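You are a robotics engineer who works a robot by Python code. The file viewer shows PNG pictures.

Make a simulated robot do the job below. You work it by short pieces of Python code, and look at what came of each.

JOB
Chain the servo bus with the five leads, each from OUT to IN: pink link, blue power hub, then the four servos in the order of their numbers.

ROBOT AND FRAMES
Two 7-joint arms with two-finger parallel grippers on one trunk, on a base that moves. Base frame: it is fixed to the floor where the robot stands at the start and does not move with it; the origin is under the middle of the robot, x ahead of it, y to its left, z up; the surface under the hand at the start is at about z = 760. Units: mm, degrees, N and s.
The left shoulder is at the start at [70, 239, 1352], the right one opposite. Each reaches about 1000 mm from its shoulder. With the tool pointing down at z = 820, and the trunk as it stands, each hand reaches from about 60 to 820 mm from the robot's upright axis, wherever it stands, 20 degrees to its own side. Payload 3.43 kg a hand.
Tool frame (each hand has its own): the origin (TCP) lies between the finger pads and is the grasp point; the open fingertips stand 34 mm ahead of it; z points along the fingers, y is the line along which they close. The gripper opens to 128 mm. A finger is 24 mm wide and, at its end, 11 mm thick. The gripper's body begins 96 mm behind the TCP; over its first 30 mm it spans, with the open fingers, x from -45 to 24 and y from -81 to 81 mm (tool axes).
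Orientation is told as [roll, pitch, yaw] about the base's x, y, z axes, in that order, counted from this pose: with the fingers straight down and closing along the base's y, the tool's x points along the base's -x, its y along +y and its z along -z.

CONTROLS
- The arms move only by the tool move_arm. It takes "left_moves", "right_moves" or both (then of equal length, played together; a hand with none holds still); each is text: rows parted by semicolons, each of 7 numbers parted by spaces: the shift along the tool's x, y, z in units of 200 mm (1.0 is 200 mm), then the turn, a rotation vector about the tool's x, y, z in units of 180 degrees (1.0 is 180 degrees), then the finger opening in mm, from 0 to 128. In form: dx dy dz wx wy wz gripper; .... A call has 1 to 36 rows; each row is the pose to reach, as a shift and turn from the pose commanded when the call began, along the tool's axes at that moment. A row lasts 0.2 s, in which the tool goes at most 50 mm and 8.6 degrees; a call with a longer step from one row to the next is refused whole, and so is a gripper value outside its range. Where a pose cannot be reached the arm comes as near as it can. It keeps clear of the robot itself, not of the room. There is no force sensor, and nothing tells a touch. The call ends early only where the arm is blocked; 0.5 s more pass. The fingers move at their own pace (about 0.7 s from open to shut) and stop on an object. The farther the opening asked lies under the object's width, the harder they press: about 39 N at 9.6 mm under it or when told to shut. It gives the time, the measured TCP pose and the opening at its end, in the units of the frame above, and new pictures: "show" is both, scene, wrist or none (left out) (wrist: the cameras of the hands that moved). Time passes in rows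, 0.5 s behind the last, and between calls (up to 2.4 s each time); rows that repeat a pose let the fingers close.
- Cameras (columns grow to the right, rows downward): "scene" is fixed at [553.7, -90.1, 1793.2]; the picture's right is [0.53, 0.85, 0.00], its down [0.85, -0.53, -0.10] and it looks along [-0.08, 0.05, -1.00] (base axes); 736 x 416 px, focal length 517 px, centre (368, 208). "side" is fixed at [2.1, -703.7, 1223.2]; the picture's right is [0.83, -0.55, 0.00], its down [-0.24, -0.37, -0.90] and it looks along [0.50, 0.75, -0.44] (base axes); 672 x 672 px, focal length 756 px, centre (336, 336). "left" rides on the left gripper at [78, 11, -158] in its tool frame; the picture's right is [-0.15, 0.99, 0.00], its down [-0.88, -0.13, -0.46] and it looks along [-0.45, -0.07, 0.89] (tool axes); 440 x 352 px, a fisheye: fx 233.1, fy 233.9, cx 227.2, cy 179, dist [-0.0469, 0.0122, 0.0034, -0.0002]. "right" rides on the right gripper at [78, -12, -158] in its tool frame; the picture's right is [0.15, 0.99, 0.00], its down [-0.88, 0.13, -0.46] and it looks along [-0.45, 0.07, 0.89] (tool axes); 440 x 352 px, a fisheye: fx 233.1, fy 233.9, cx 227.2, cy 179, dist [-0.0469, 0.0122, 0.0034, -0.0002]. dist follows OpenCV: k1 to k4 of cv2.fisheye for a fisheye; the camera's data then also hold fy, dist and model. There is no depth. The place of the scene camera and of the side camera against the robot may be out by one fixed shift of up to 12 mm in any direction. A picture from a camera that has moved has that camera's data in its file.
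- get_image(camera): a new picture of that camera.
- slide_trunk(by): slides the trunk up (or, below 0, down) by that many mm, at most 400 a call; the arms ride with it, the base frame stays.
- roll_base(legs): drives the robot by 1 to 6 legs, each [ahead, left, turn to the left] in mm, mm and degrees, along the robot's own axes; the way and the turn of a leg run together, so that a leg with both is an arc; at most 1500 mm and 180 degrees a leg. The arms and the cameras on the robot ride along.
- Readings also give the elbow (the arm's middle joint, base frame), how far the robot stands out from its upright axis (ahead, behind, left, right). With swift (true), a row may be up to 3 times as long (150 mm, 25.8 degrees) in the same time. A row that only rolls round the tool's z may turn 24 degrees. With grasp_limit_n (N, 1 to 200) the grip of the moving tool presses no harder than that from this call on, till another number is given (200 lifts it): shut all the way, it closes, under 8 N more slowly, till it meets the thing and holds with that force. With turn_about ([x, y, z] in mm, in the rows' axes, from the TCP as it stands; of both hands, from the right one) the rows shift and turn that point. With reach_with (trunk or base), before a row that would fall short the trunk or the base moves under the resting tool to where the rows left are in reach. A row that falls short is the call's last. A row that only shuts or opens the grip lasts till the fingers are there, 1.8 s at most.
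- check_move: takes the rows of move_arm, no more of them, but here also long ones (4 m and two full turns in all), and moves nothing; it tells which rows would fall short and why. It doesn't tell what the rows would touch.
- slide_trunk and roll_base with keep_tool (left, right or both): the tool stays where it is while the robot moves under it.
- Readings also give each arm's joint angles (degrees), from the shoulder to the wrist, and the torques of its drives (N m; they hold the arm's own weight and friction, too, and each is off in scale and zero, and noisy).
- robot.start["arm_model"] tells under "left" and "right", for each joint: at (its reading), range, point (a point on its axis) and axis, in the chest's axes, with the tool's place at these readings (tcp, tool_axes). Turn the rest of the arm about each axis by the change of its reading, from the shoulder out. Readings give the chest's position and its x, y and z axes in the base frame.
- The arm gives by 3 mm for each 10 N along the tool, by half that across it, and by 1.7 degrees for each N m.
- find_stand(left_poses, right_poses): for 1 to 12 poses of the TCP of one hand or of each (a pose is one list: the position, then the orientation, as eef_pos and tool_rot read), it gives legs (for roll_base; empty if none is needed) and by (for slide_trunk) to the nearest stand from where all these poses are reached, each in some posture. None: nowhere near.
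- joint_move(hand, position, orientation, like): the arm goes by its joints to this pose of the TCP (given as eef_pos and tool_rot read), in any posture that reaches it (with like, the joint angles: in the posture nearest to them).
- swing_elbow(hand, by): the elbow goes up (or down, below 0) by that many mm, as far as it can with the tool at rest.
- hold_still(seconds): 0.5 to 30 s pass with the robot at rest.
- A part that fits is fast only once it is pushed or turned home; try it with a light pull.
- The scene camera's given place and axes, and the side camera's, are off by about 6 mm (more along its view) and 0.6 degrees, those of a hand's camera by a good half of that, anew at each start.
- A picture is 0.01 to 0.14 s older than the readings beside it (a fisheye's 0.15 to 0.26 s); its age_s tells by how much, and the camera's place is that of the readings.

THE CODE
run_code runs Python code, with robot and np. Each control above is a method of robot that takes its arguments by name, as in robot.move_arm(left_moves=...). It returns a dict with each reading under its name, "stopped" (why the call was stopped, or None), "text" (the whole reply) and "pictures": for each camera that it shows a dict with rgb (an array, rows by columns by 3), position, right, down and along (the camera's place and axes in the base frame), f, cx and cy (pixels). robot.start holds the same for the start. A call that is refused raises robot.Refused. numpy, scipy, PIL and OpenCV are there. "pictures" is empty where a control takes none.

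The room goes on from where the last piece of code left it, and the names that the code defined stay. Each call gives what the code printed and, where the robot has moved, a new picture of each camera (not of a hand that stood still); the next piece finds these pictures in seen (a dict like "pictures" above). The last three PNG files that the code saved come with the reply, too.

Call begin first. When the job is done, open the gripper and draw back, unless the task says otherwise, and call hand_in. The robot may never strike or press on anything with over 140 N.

Request:
begin()

```text
The code runs in /workdir/runs/start0.
time_s: 0.0
left_eef_pos: [526.9, 292.5, 999.4]
left_tool_rot: [0.1, 0.1, -0.1]
left_gripper_width: 128.0
left_joint angles: [114.5, -23.5, 146.3, 115.8, 85.5, 40.1, 101.4]
left_joint torques: [24.71, 0.63, -3.88, -2.24, -0.19, -0.2, -0.05]
left_elbow: [449.2, 84.8, 1492.0]
right_eef_pos: [498.3, -159.5, 1083.7]
right_tool_rot: [0.0, 0.1, 0.0]
right_gripper_width: 128.0
right_joint angles: [81.6, 39.6, -84.4, 122.8, -95.5, 93.7, -97.3]
right_joint torques: [23.45, 0.16, 10.05, 0.23, -0.09, -0.14, 0.11]
right_elbow: [418.7, -485.4, 1305.3]
trunk travel left (down, up): [-832.0, 108.0]
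robot x, y, heading: [2.1, -1.2, -0.3]
stands out: [575.0, 299.0, 373.0, 560.0]
chest position: [6.2, -1.3, 1351.3]
chest axes: [[1.0, 0.0, -0.0043], [0.0, 1.0, 0.0009], [0.0043, -0.0009, 1.0]]
at 0 s; pictures: scene, right, left, side
```

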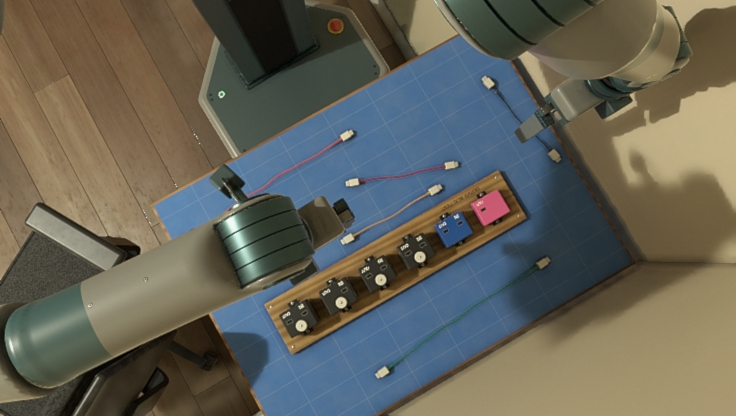

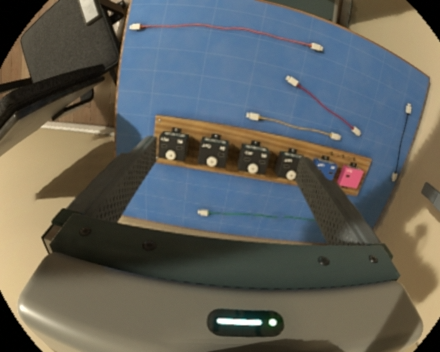

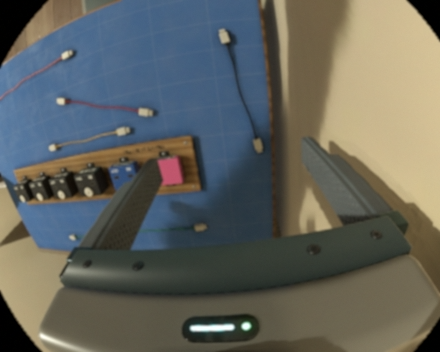

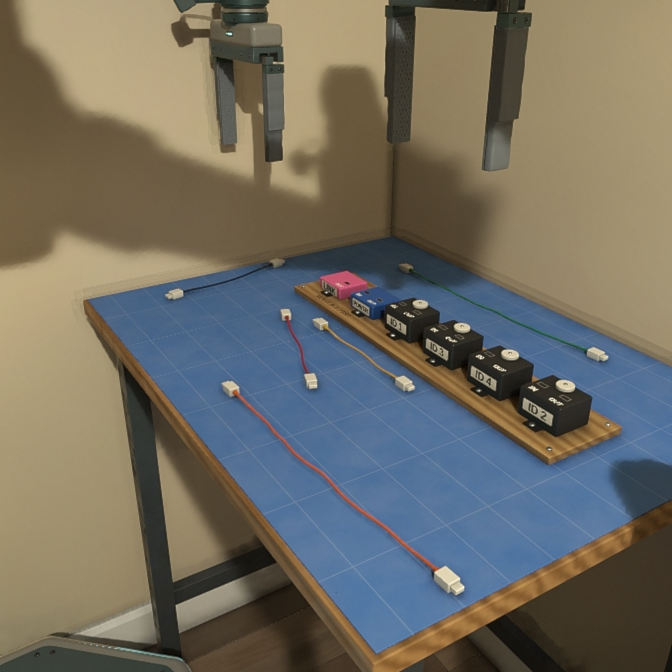

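```python
import numpy as np, cv2
from PIL import Image
S=robot.start
print(S.keys())
for k,v in S['pictures'].items():
    print(k,{a:(b if a!='rgb' else b.shape) for a,b in v.items()})
print(S['arm_model'])
def crop(p,box,s,name):
    im=Image.fromarray(p['rgb'] if isinstance(p,dict) else p).crop(box)
    im=im.resize((int(im.width*s),int(im.height*s)),Image.LANCZOS); im.save(name)
crop(S['pictures']['side'],(280,240,640,480),4,'a.png')
crop(S['pictures']['scene'],(240,110,580,390),4,'b.png')
```

```text
dict_keys(['stopped', 'text', 'time_s', 'left_eef_pos', 'left_tool_rot', 'left_gripper_width', 'left_joint angles', 'left_joint torques', 'left_elbow', 'right_eef_pos', 'right_tool_rot', 'right_gripper_width', 'right_joint angles', 'right_joint torques', 'right_elbow', 'trunk travel left (down, up)', 'robot x, y, heading', 'stands out', 'chest position', 'chest axes', 'pictures', 'arm_model'])
scene {'position': array([ 553.7,  -90.1, 1793.2]), 'right': array([0.5281, 0.8492, 0.    ]), 'down': array([ 0.8452, -0.5257, -0.0964]), 'along': array([-0.0819,  0.0509, -0.9953]), 'f': 516.9, 'cx': 368.0, 'cy': 208.0, 'age_s': 0.062, 'rgb': (416, 736, 3)}
right {'position': array([ 418.7, -170. , 1244.3]), 'right': array([-1.472e-01,  9.891e-01,  5.000e-04]), 'down': array([0.8808, 0.1308, 0.455 ]), 'along': array([ 0.45  ,  0.0675, -0.8905]), 'f': 233.1, 'cx': 227.2, 'cy': 179.0, 'fy': 233.9, 'dist': array([-0.0469,  0.0122,  0.0034, -0.0002]), 'model': 'fisheye', 'age_s': 0.211, 'rgb': (352, 440, 3)}
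left {'position': array([ 448.5,  304.5, 1158.2]), 'right': array([0.1468, 0.9892, 0.0011]), 'down': array([ 0.8814, -0.1313,  0.4538]), 'along': array([ 0.449 , -0.0658, -0.8911]), 'f': 233.1, 'cx': 227.2, 'cy': 179.0, 'fy': 233.9, 'dist': array([-0.0469,  0.0122,  0.0034, -0.0002]), 'model': 'fisheye', 'age_s': 0.196, 'rgb': (352, 440, 3)}
side {'position': array([   2.1, -703.7, 1223.2]), 'right': array([ 0.8324, -0.5542,  0.    ]), 'down': array([-0.2444, -0.3671, -0.8975]), 'along': array([ 0.4974,  0.747 , -0.441 ]), 'f': 756.0, 'cx': 336.0, 'cy': 336.0, 'age_s': 0.06, 'rgb': (672, 672, 3)}
{'left': {'at': [114.52, -23.52, 146.32, 115.76, 85.49, 40.09, 101.43], 'range': [[-66.0, 170.0], [-23.0, 147.0], [-147.0, 147.0], [2.0, 144.0], [-164.0, 164.0], [-115.0, 115.0], [-172.0, 172.0]], 'point': [[64.2, 164.5, 0.5], [64.2, 240.6, 0.4], [171.3, 189.4, 49.8], [438.9, 86.4, 143.5], [485.5, 149.8, 63.0], [515.9, 294.2, -112.0], [516.3, 294.1, -167.0]], 'axis': [[0.0, -1.0, 0.0009], [-0.4189, 0.0008, 0.908], [-0.8326, 0.3987, -0.3844], [0.0692, 0.7636, 0.6419], [-0.1331, -0.6306, 0.7646], [-0.9802, 0.198, -0.0072], [-0.0072, 0.0007, 1.0]], 'slides': [False, False, False, False, False, False, False], 'tcp': [517.6, 294.0, -348.0], 'tool_axes': [[-1.0, -0.0002, -0.0072], [-0.0002, 1.0, -0.0007], [0.0072, -0.0007, -1.0]]}, 'right': {'at': [81.62, 39.59, -84.41, 122.79, -95.5, 93.66, -97.29], 'range': [[-66.0, 170.0], [-23.0, 147.0], [-147.0, 147.0], [2.0, 144.0], [-164.0, 164.0], [-115.0, 115.0], [-172.0, 172.0]], 'point': [[64.2, -162.1, 0.8], [64.2, -238.2, 0.9], [162.3, -320.2, -13.1], [412.0, -486.3, -45.5], [457.9, -383.6, -41.5], [486.8, -157.0, -26.8], [487.2, -157.1, -81.8]], 'axis': [[0.0, -1.0, 0.0009], [-0.1416, -0.0009, -0.9899], [0.7628, -0.6374, -0.1086], [0.0794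, -0.0742, 0.9941], [0.1264, 0.9899, 0.0638], [-0.9919, 0.1271, -0.0077], [0.0076, -0.001, -1.0]], 'slides': [False, False, False, False, False, False, False], 'tcp': [488.6, -157.2, -262.8], 'tool_axes': [[-1.0, 0.0003, -0.0076], [0.0003, 1.0, -0.001], [0.0076, -0.001, -1.0]]}}
at 0 s; pictures: a.png, b.png
```

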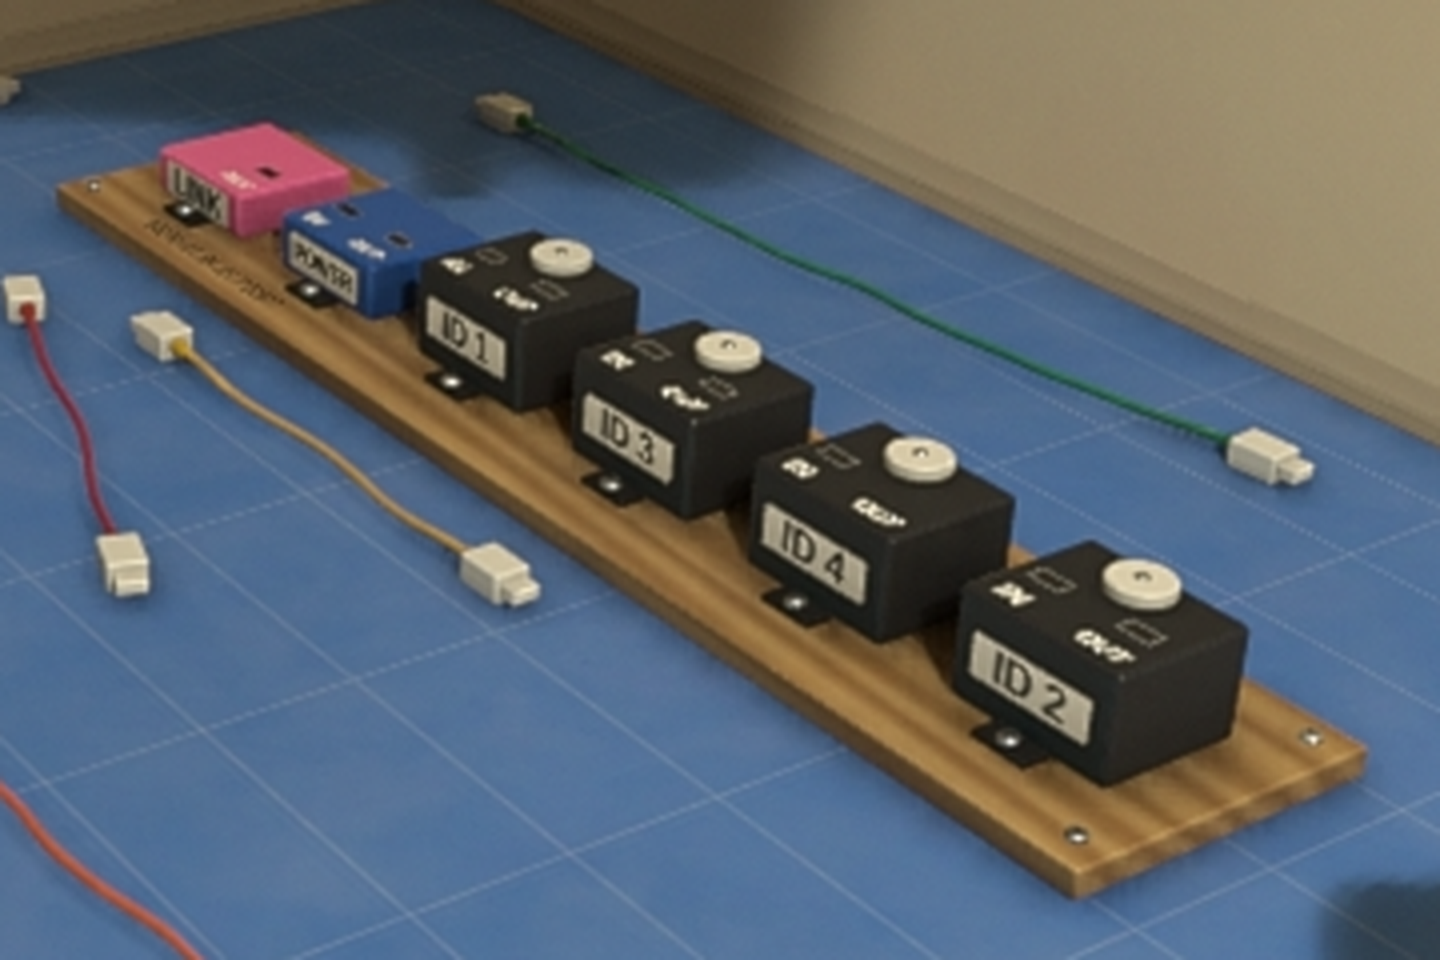

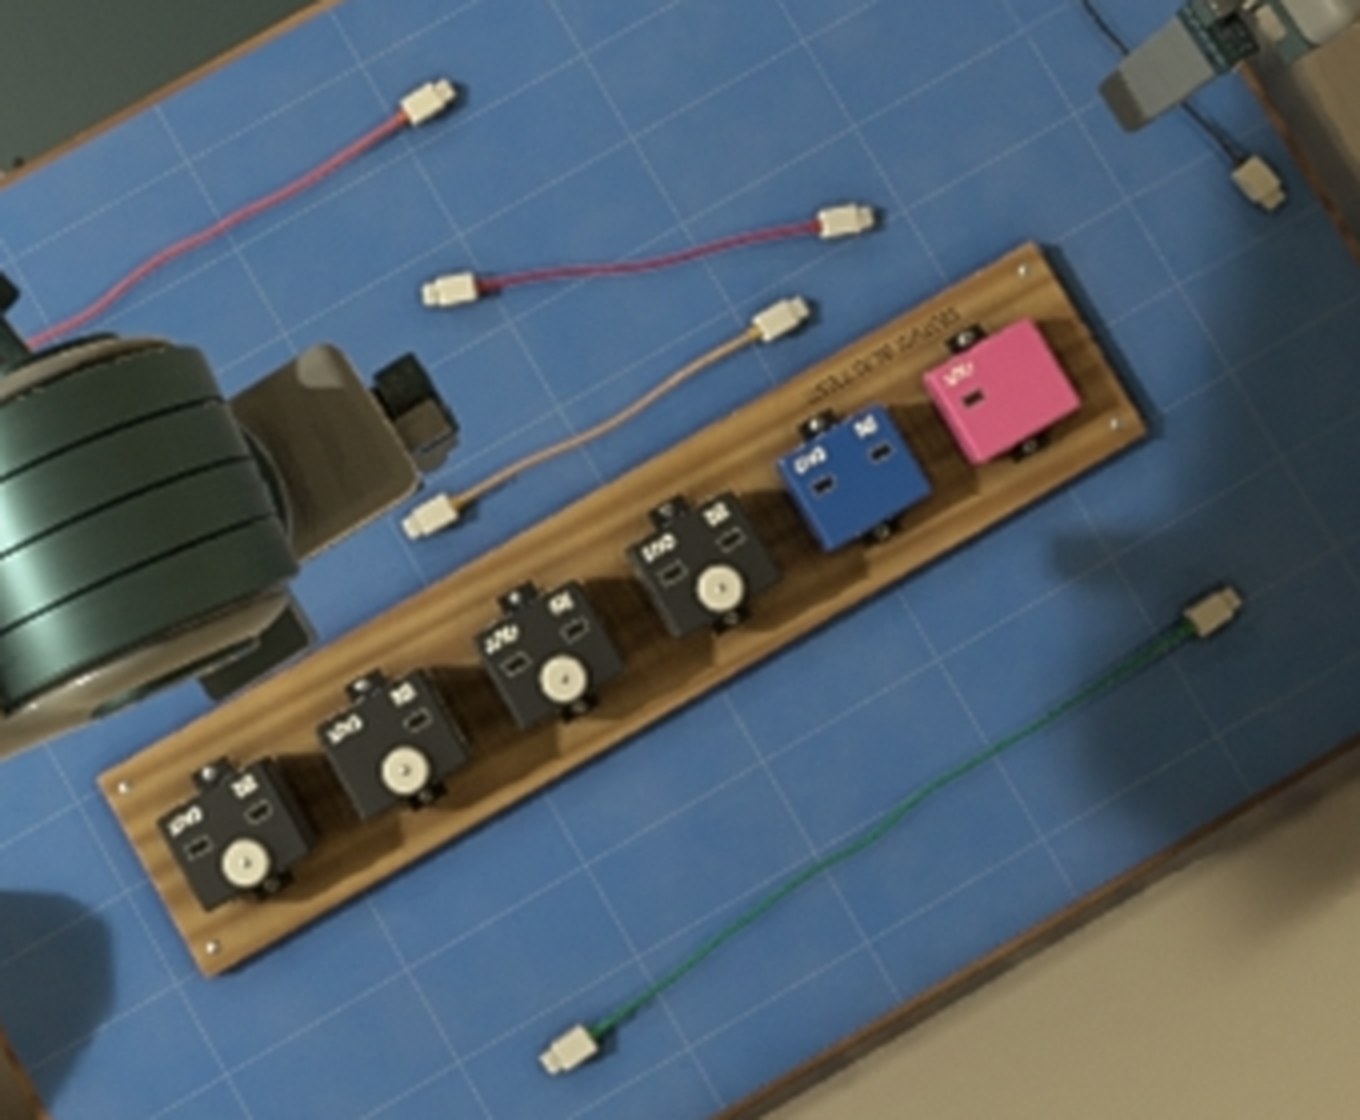

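```python
from scipy.spatial.transform import Rotation as Rot
from scipy.optimize import least_squares
np.set_printoptions(precision=2,suppress=True,linewidth=160)
def camR(p): return np.stack([p['right'],p['down'],p['along']],1)
def ray(p,uv):
    uv=np.asarray(uv,float)
    x=(uv[...,0]-p['cx'])/p['f']; y=(uv[...,1]-p['cy'])/p.get('fy',p['f'])
    if p.get('model')=='fisheye':
        td=np.hypot(x,y); th=td.copy(); k=p['dist']
        for _ in range(15):
            f=th*(1+k[0]*th**2+k[1]*th**4+k[2]*th**6+k[3]*th**8)-td
            df=1+3*k[0]*th**2+5*k[1]*th**4+7*k[2]*th**6+9*k[3]*th**8
            th=th-f/df
        s=np.sin(th)/np.maximum(td,1e-9)
        d=np.stack([x*s,y*s,np.cos(th)],-1)
    else:
        d=np.stack([x,y,np.ones_like(x)],-1); d/=np.linalg.norm(d,axis=-1,keepdims=True)
    return d@camR(p).T
def proj(p,X):
    c=(np.asarray(X,float)-p['position'])@camR(p)
    if p.get('model')=='fisheye':
        r=np.hypot(c[...,0],c[...,1]); th=np.arctan2(r,c[...,2]); k=p['dist']
        td=th*(1+k[0]*th**2+k[1]*th**4+k[2]*th**6+k[3]*th**8)
        s=td/np.maximum(r,1e-9)
        return np.stack([p['cx']+p['f']*c[...,0]*s,p['cy']+p['fy']*c[...,1]*s],-1)
    return np.stack([p['cx']+p['f']*c[...,0]/c[...,2],p['cy']+p['f']*c[...,1]/c[...,2]],-1)
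def onz(p,uv,z):
    d=ray(p,uv); t=(z-p['position'][2])/d[...,2]
    return p['position']+d*t[...,None]
def tri(obs):
    A=np.zeros((3,3));b=np.zeros(3)
    for p,uv in obs:
        d=ray(p,uv); M=np.eye(3)-np.outer(d,d); A+=M; b+=M@p['position']
    X=np.linalg.solve(A,b)
    return X,[proj(p,X)-uv for p,uv in obs]
sc=S['pictures']['scene']; sd=S['pictures']['side']
B=lambda u,v:np.array([240+u/4,110+v/4]); A_=lambda u,v:np.array([280+u/4,240+v/4])
for n,a,b in [('bd corner -y -x',(1078,880),(100,778)),('bd -y +x',(1366,750),(210,975)),('bd +y -x',(58,188),(1033,243)),
  ('link out',(268,172),(972,398)),('pw in',(348,210),(880,453)),('pw out',(400,240),(822,484)),('1 in',(490,257),(731,539)),('1 out',(549,290),(672,572)),
  ('3 in',(651,349),(575,629)),('3 out',(719,387),(514,664)),('4 in',(838,457),(416,720)),('2 in',(1052,580),(259,811)),('2 out',(1141,632),(198,846)),
  ('yel R',(495,570),(432,514)),('yel L',(165,335),(780,318)),('grn R',(1262,455),(572,1048)),('grn L',(505,110),(1212,612))]:
    X,e=tri([(sd,A_(*a)),(sc,B(*b))]); print(n,X,np.array(e).ravel())
for n,uv in [('table c1',(152,205)),('table c2',(637,262)),('t edge',(460,35)),('t edge2',(262,413)),('t edge3',(380,413)),('blk1',(488,82)),('blk2',(555,156)),('red L',(347,135)),('crim R',(352,182)),('crim L',(451,165))]:
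    print(n,onz(sc,uv,762))
print(onz(sd,(448,579),766))
```

```text
bd corner -y -x [ 523.62 -305.58  781.01] [ 1.17 -0.06  0.09 -0.55]
bd -y +x [ 631.31 -308.18  781.92] [ 1.22 -0.11  0.14 -0.61]
bd +y -x [542.68 220.38 781.36] [ 0.79  0.   -0.07 -0.61]
link out [590.36 147.94 801.74] [ 1.   -0.   -0.04 -0.76]
pw in [588.99  95.38 805.33] [ 1.18  0.01 -0.01 -0.86]
pw out [587.3   63.32 805.79] [ 0.75 -0.05 -0.04 -0.53]
1 in [585.76  11.25 818.79] [ 1.06 -0.03  0.   -0.73]
1 out [584.39 -20.78 819.24] [ 0.87 -0.05 -0.01 -0.58]
3 in [582.65 -73.29 819.41] [ 1.18 -0.04  0.04 -0.76]
3 out [ 581.31 -106.02  820.07] [ 1.29 -0.05  0.07 -0.8 ]
4 in [ 579.38 -158.6   819.67] [ 1.15 -0.07  0.07 -0.68]
2 in [ 576.61 -242.36  819.78] [ 1.15 -0.09  0.09 -0.61]
2 out [ 575.2  -274.36  820.04] [ 1.45 -0.1   0.15 -0.75]
yel R [ 499.71 -102.61  780.75] [ 1.   -0.02  0.   -0.58]
yel L [508.79  93.82 778.03] [ 0.11 -0.11 -0.09 -0.07]
grn R [ 751.11 -178.47  779.55] [ 2.11 -0.2   0.28 -1.31]
grn L [740.77 195.64 779.01] [ 1.03 -0.06 -0.02 -0.85]
table c1 [ 234.94 -402.04  762.  ]
table c2 [842.15 359.06 762.  ]
t edge [263.75 314.64 762.  ]
t edge2 [ 698.38 -421.09  762.  ]
t edge3 [ 818.66 -227.66  762.  ]
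blk1 [378.27 309.08 762.  ]
blk2 [578.94 339.92 762.  ]
red L [319.75   5.11 762.  ]
crim R [407.15 -36.94 762.  ]
crim L [483.29 151.17 762.  ]
[ 341.9  -360.93  766.  ]
at 0 s; pictures: none, as the robot has not moved
```

```python
R0=np.diag([-1.,1,-1])
def rpy2R(r): return Rot.from_euler('xyz',r,degrees=True).as_matrix()@R0
def R2rpy(R): return Rot.from_matrix(R@R0).as_euler('xyz',degrees=True)
last=S
def pose(h,r=None):
    r=r or last
    return np.array(r[h+'_eef_pos'],float),rpy2R(r[h+'_tool_rot'])
for h in ['left','right']:
    P,R=pose(h); p=S['pictures'][h]
    print(h,R.T@(p['position']-P),(R.T@camR(p)).T)
# wall corner
crop(sd,(300,100,500,300),4,'a.png'); crop(sc,(400,0,736,416),3,'b.png'); crop(S['pictures']['left'],(0,0,440,352),3,'c.png')
```

```text
left [  78.7    12.14 -158.64] [[-0.15  0.99  0.  ]
 [-0.88 -0.13 -0.46]
 [-0.45 -0.07  0.89]]
right [  79.88  -10.5  -160.46] [[ 0.15  0.99 -0.  ]
 [-0.88  0.13 -0.46]
 [-0.45  0.07  0.89]]
at 0 s; pictures: a.png, b.png, c.png
```

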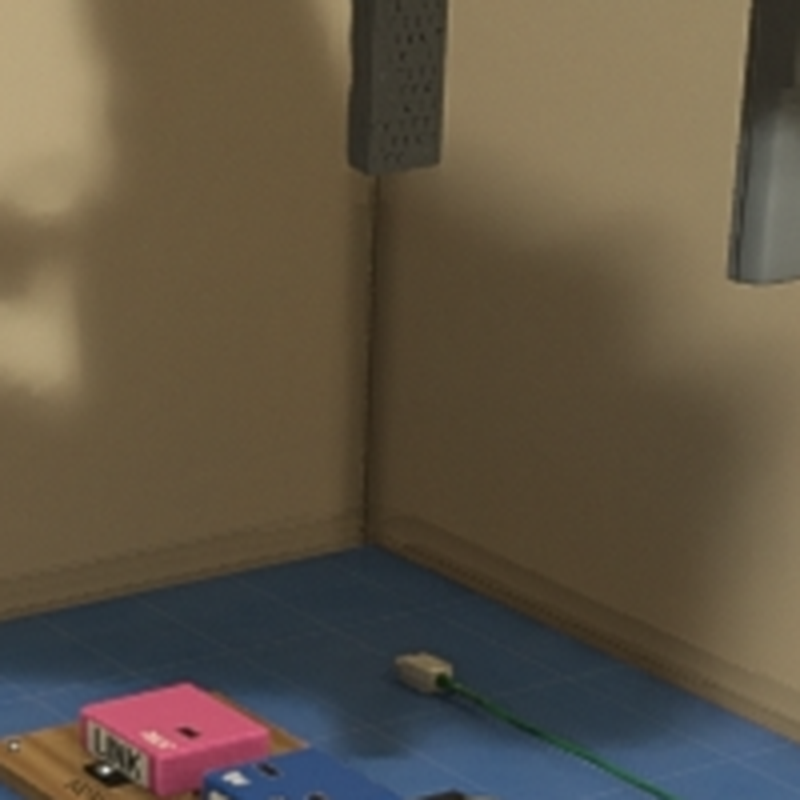

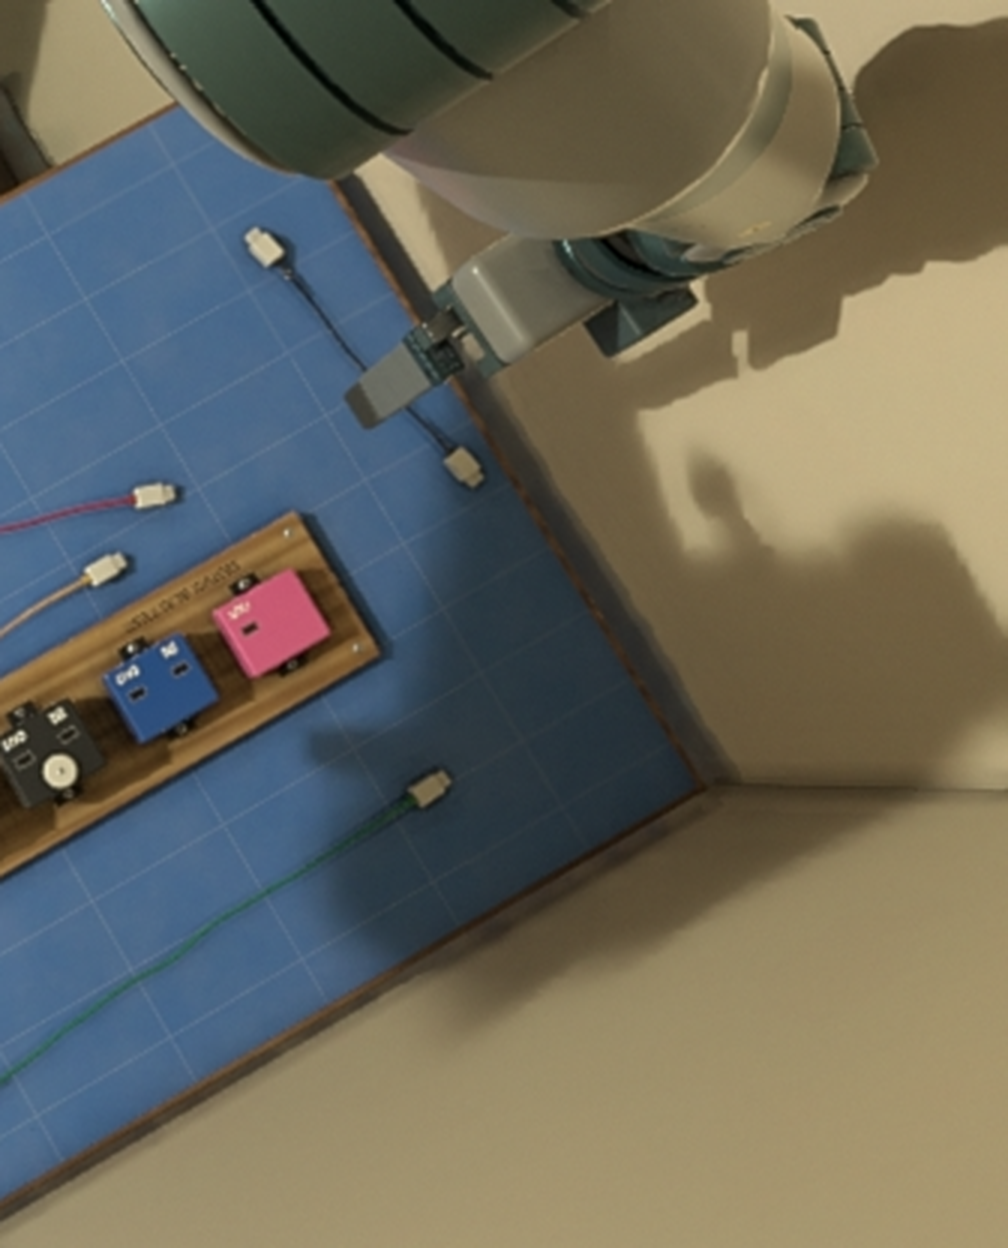

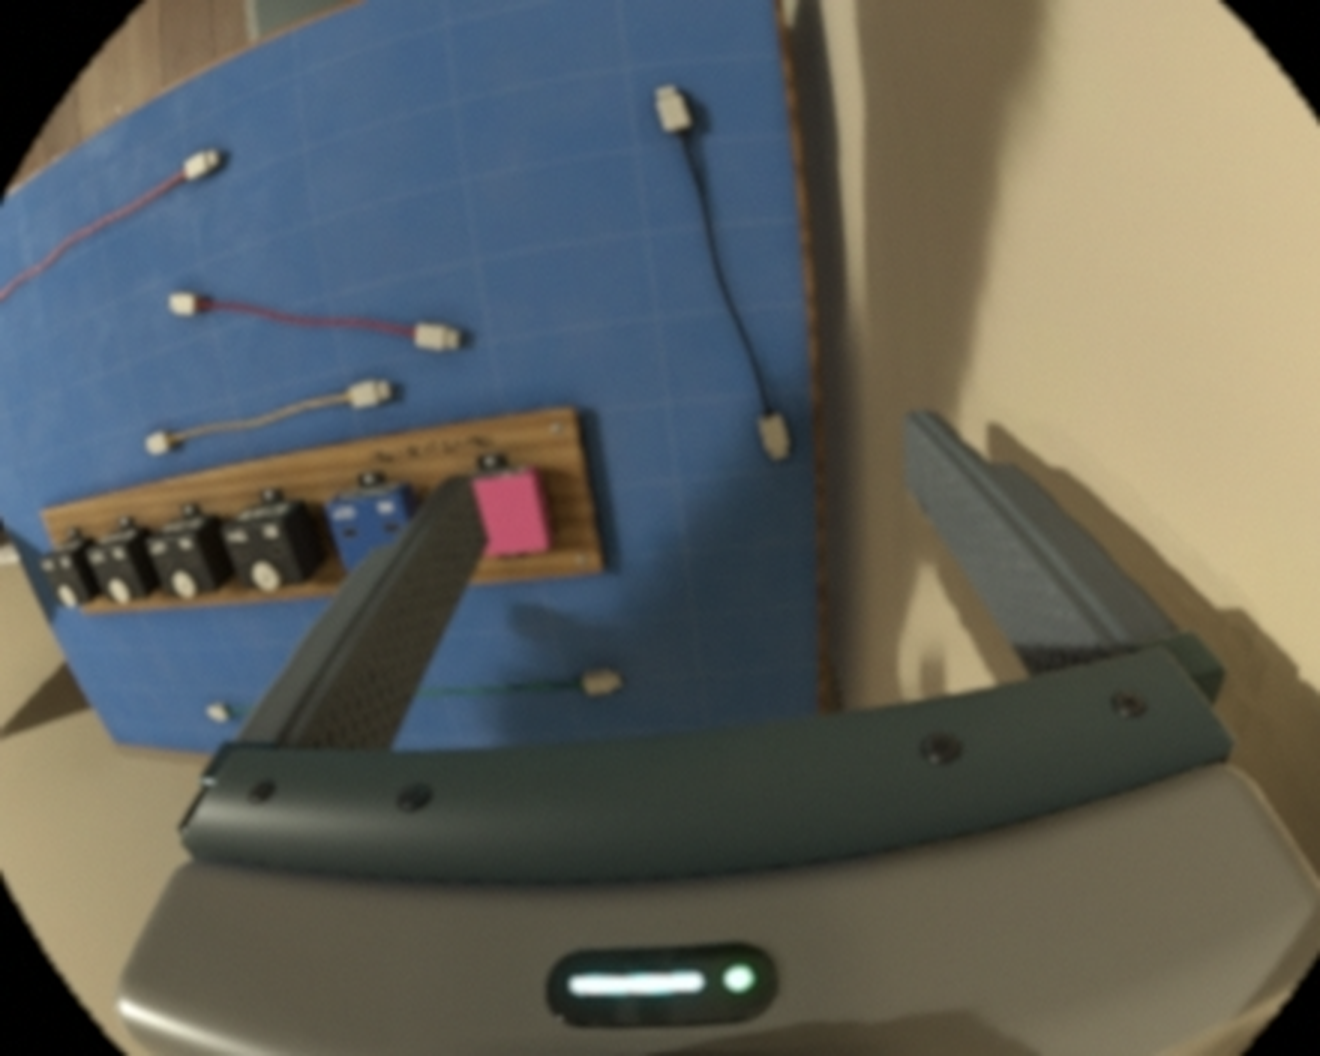

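```python
from scipy.spatial.transform import Slerp
import pickle
grip={'left':128.,'right':128.}
def brief(r,hs=('left','right')):
    s='t=%.1f stop=%s'%(r['time_s'],r['stopped'])
    for h in hs:
        s+='\n %s P=%s rpy=%s w=%s J=%s elb=%s'%(h,r[h+'_eef_pos'],r[h+'_tool_rot'],r[h+'_gripper_width'],np.round(r[h+'_joint angles']).astype(int).tolist(),np.round(r[h+'_elbow']).astype(int).tolist())
    print(s)
def mkrows(h,wps,step=35,astep=7,g=None,base=None):
    P0,Rb=base or pose(h); g=grip[h] if g is None else g
    rows=[];Pp,Rp=P0,Rb
    for P,R in wps:
        P=np.array(P,float); R=Rp if R is None else (rpy2R(R) if np.ndim(R)==1 else R)
        dr=Rot.from_matrix(Rp.T@R).as_rotvec()
        n=max(1,int(np.ceil(max(np.linalg.norm(P-Pp)/step,np.degrees(np.linalg.norm(dr))/astep))))
        for i in range(1,n+1):
            Pi=Pp+(P-Pp)*i/n; Ri=Rp@Rot.from_rotvec(dr*i/n).as_matrix()
            rows.append((Pi,Ri))
        Pp,Rp=P,R
    return rows
def fmt(rows,base,g):
    P0,Rb=base
    return '; '.join(' '.join('%.6f'%v for v in list(Rb.T@(P-P0)/200)+list(Rot.from_matrix(Rb.T@R).as_rotvec()/np.pi))+' %.1f'%g for P,R in rows)
def go(h,wps,step=35,astep=7,g=None,show='none',quiet=False,**kw):
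    global last
    if g is not None: grip[h]=g
    rows=mkrows(h,wps,step,astep); base=pose(h)
    while rows:
        ch,rows=rows[:30],rows[30:]
        r=robot.move_arm(**{h+'_moves':fmt(ch,base,grip[h])},show=show if not rows else 'none',**kw); last=r; base=ch[-1]
        if r['stopped']: print('STOPPED',r['stopped']); break
    if not quiet: brief(r,[h])
    return r
def chk(h,wps):
    rows=mkrows(h,wps,120,25); r=robot.check_move(**{h+'_moves':fmt(rows[:36],pose(h),grip[h])}); print(r['text'][:700]); return r
def rel(h,d,n=1,g=None,rv=None,show='none',quiet=True,**kw):
    global last
    if g is not None: grip[h]=g
    P,R=pose(h); d=np.array(d,float); rv=np.zeros(3) if rv is None else np.radians(rv)
    rows=[(P+d*i/n,Rot.from_rotvec(rv*i/n).as_matrix()@R) for i in range(1,n+1)]
    r=robot.move_arm(**{h+'_moves':fmt(rows,(P,R),grip[h])},show=show,**kw); last=r
    if r['stopped']: print('STOPPED',r['stopped'])
    if not quiet: brief(r,[h])
    return r
shots={}
def snap(cam,name=None):
    global last
    r=robot.get_image(camera=cam); p=r['pictures'][cam]
    if 'left_eef_pos' in r: last=r
    if cam in('left','right'): p['tcp']=pose(cam); p['w']=last[cam+'_gripper_width']
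    if name: shots[name]=p
    return p
print(onz(sc,(511,62),770),onz(sc,(636,262),770),onz(sc,(400,404),770))
r=go('right',[((540,-160,900),(0,0,0))])
p=snap('right','r0'); print(robot.get_image(camera='right').keys())
P,R=pose('right');print(R.T@(p['position']-P))
crop(p,(0,0,440,352),3,'a.png')
```

```text
[369.23 368.95 770.  ] [838.87 353.91 770.  ] [ 822.7  -185.16  770.  ]
t=2.5 stop=None
 right P=[539.2, -159.5, 901.2] rpy=[0.1, 0.1, 0.0] w=128.0 J=[67, 36, -92, 106, -113, 81, -108] elb=[405, -463, 1211]
dict_keys(['stopped', 'text', 'taken', 'pictures'])
[  78.68  -11.72 -159.08]
at 3 s; pictures: scene, right, side, a.png
```

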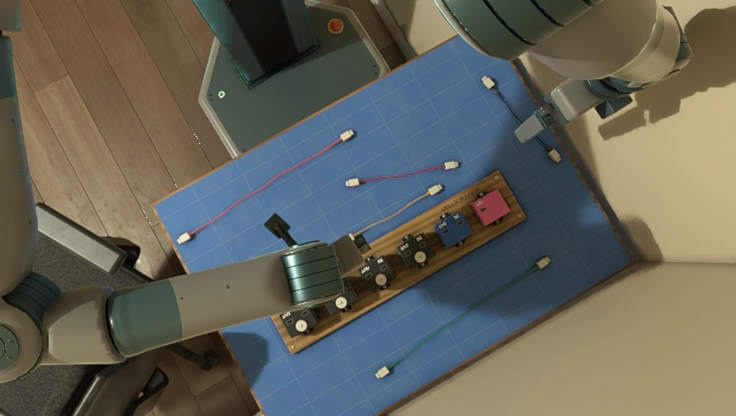

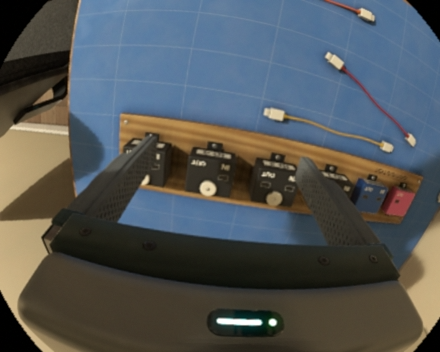

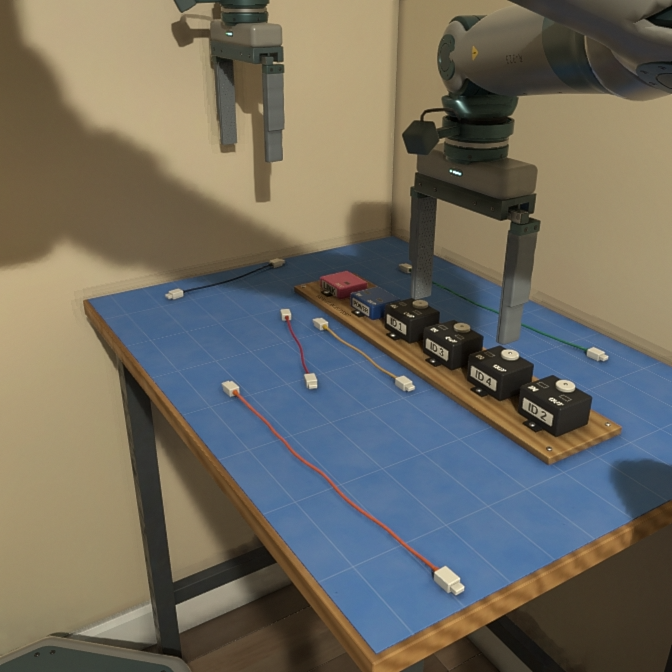

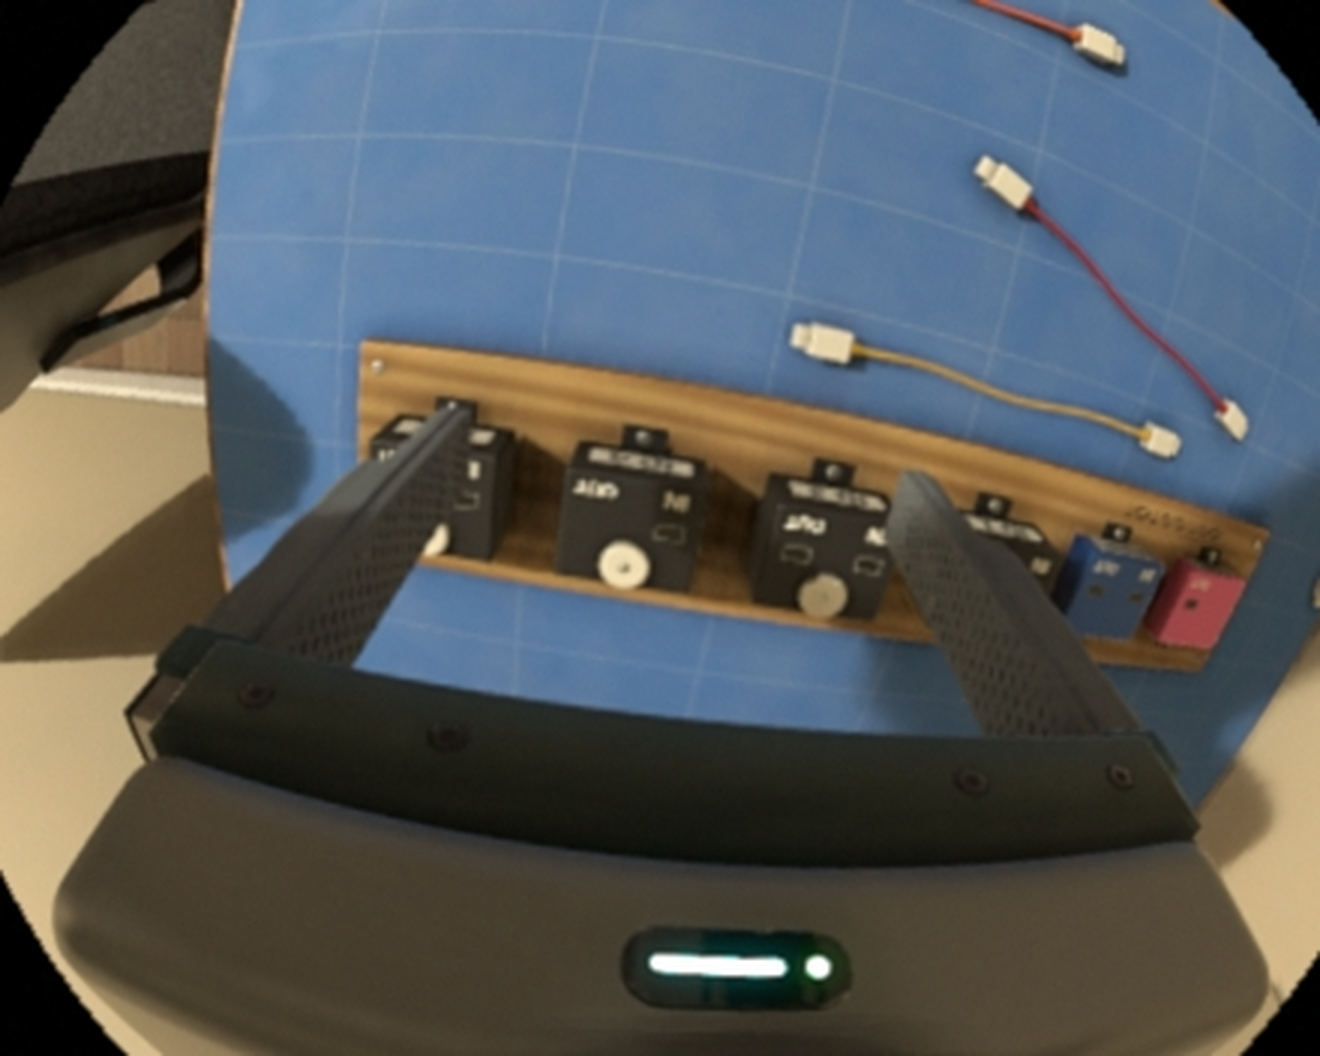

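```python
def cam_in_tool(p,h):
    P,R=pose(h); return R.T@(p['position']-P)
for i in range(3):
    last=robot.hold_still(seconds=0.5); p=snap('right'); print(last['right_eef_pos'],last['right_tool_rot'],p['position'],cam_in_tool(p,'right'),last['chest position'],last['robot x, y, heading'])
for i in range(4):
    r=rel('right',(0,30,0),n=2,show='wrist'); p=r['pictures']['right']; p2=snap('right','ry%d'%i)
    print(last['right_eef_pos'],last['right_tool_rot'],p['position'],p2['position'],cam_in_tool(p,'right'),last['chest position'],last['robot x, y, heading'])
print(r['text'])
```

```text
[539.2, -159.4, 901.4] [0.1, 0.1, 0.0] [ 460.9 -171.4 1060.6] [  78.58  -11.72 -159.08] [6.2, -1.2, 1351.3] [2.1, -1.2, -0.3]
[539.3, -159.4, 901.4] [0.1, 0.1, 0.0] [ 460.9 -171.4 1060.7] [  78.68  -11.72 -159.18] [6.2, -1.2, 1351.3] [2.1, -1.2, -0.3]
[539.2, -159.4, 901.4] [0.1, 0.1, 0.0] [ 460.9 -171.4 1060.7] [  78.58  -11.72 -159.18] [6.2, -1.2, 1351.3] [2.1, -1.2, -0.3]
[537.8, -128.9, 901.0] [0.0, 0.1, 0.0] [ 460.5 -140.  1061.8] [ 460.5 -140.  1061.8] [  77.58  -11.1  -160.66] [4.3, -1.3, 1350.5] [2.1, -1.2, -0.3]
[538.0, -99.8, 902.6] [0.0, 0.1, 0.0] [ 460.6 -110.8 1061.2] [ 460.6 -110.8 1061.2] [  77.68  -11.   -158.46] [4.1, -1.8, 1350.5] [2.1, -1.2, -0.3]
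[539.6, -68.1, 902.0] [0.0, 0.1, 0.0] [ 461.6  -80.8 1061. ] [ 461.6  -80.8 1061. ] [  78.28  -12.7  -158.86] [4.1, -1.6, 1350.5] [2.1, -1.2, -0.3]
[540.4, -38.2, 902.6] [0.0, 0.1, 0.0] [ 460.9  -50.9 1062. ] [ 460.9  -50.9 1062. ] [  79.78  -12.7  -159.26] [4.1, -1.5, 1350.5] [2.1, -1.2, -0.3]
time_s: 7.9
left_eef_pos: [526.6, 293.1, 999.2]
left_tool_rot: [0.1, 0.1, -0.1]
left_gripper_width: 128.0
left_joint angles: [114.5, -23.6, 146.3, 115.8, 85.4, 40.1, 101.5]
left_joint torques: [25.83, 1.51, -3.82, -2.19, -0.17, -0.19, -0.12]
left_elbow: [449.2, 84.8, 1492.0]
right_eef_pos: [540.4, -38.2, 902.6]
right_tool_rot: [0.0, 0.1, 0.0]
right_gripper_width: 128.0
right_joint angles: [66.9, 20.8, -91.8, 99.4, -113.2, 83.9, -99.8]
right_joint torques: [24.71, -0.43, 10.41, 2.1, -0.15, -0.14, 0.1]
right_elbow: [449.1, -360.0, 1186.9]
right joints allow a turn about the tool's z of: [290.0, -70.0]
trunk travel left (down, up): [-832.0, 108.0]
robot x, y, heading: [2.1, -1.2, -0.3]
stands out: [585.0, 299.0, 374.0, 425.0]
chest position: [4.1, -1.5, 1350.5]
chest axes: [[1.0, -0.0001, -0.0044], [0.0001, 1.0, 0.0005], [0.0044, -0.0005, 1.0]]
at 8 s; pictures: scene, right, side
```

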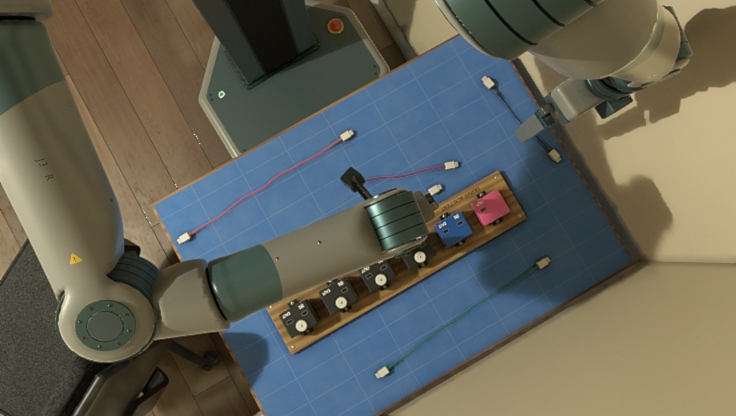

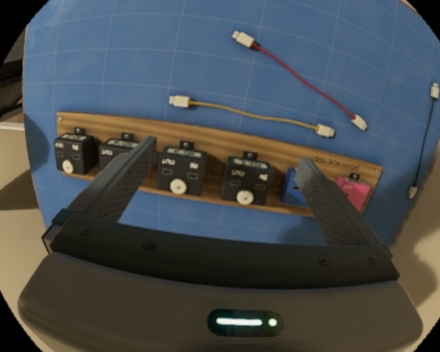

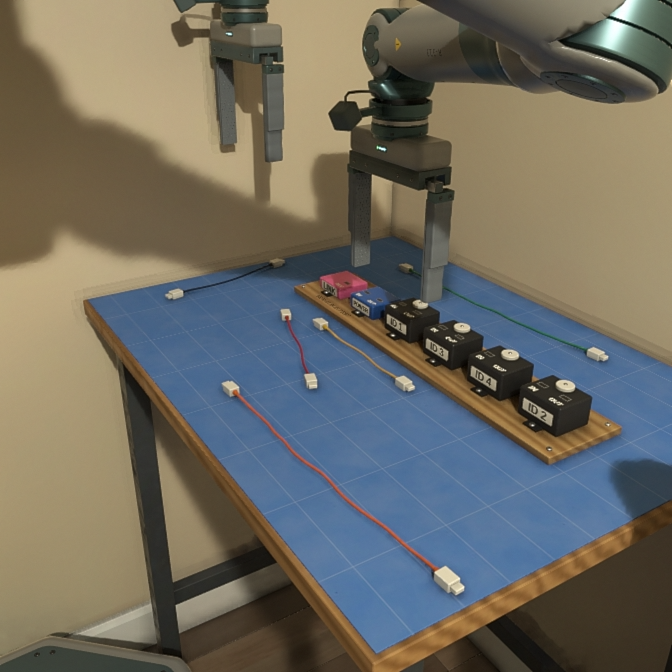

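```python
cmd={'right':(np.array([539.0,-38.9,901.8]),rpy2R([0.03,0.1,0.0])),'left':(np.array([526.8,292.8,999.3]),rpy2R([0.1,0.1,-0.1]))}
log=[]
def go(h,wps,step=35,astep=7,g=None,show='none',quiet=False,hold=0,**kw):
    global last
    if g is not None: grip[h]=g
    rows=mkrows(h,wps,step,astep,base=cmd[h]); rows+= [rows[-1]]*hold
    while rows:
        ch,rows=rows[:34],rows[34:]
        r=robot.move_arm(**{h+'_moves':fmt(ch,cmd[h],grip[h])},show=show if not rows else 'none',**kw); last=r
        cmd[h]=ch[-1]
        Pm,Rm=pose(h); e=Pm-cmd[h][0]; er=np.degrees(Rot.from_matrix(Rm@cmd[h][1].T).as_rotvec())
        if r['stopped'] or np.linalg.norm(e)>12 or np.linalg.norm(er)>4:
            print('STOPPED',r['stopped'],e,er); print(r['text'][:400]); cmd[h]=(Pm,Rm); brief(r,[h]); raise RuntimeError('stopped')
    log.append((h,cmd[h],(Pm,Rm)))
    if not quiet: print(h,'cmd',cmd[h][0],R2rpy(cmd[h][1]),'err',e,er,'w',r[h+'_gripper_width'],'J',np.round(r[h+'_joint angles']).astype(int).tolist(),'elb',np.round(r[h+'_elbow']).astype(int).tolist())
    return r
def rel(h,d,**kw): return go(h,[(cmd[h][0]+np.array(d,float),None)],**kw)
def setg(h,g,n=3,**kw): return go(h,[(cmd[h][0],None)],g=g,hold=n,**kw)
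def chk(h,wps):
    rows=mkrows(h,wps,120,25,base=cmd[h]); r=robot.check_move(**{h+'_moves':fmt(rows[:36],cmd[h],grip[h])}); print(r['text'][:700]); return r
def snap(cam,name=None,wait=0):
    global last
    if wait: last=robot.hold_still(seconds=wait)
    p=robot.get_image(camera=cam)['pictures'][cam]; p['cam']=cam
    if cam in('left','right'): p['tcp']=pose(cam); p['cmd']=cmd[cam]; p['w']=last[cam+'_gripper_width']
    if name: shots[name]=p
    return p
snap('right','c0')
go('right',[((640,20,900),(0,-45,0))])
go('right',[((672,60,860),(0,-45,0))])
p=snap('right','c1',0.5)
crop(p,(0,0,440,352),3,'a.png')
crop(sd,(410,550,490,610),12,'b.png')
```

```text
right cmd [640.  20. 900.] [  0. -45.   0.] err [-1.9  1.6  0.2] [-0.07  0.1   0.23] w 128.0 J [64, 13, -103, 99, -164, 82, -79] elb [449, -304, 1161]
right cmd [672.  60. 860.] [  0. -45.   0.] err [-1.8 -2.4 -0.3] [ 0.07 -0.2  -0.03] w 128.0 J [66, 5, -109, 84, -162, 73, -76] elb [460, -245, 1166]
at 12 s; pictures: scene, right, side, a.png, b.png
```

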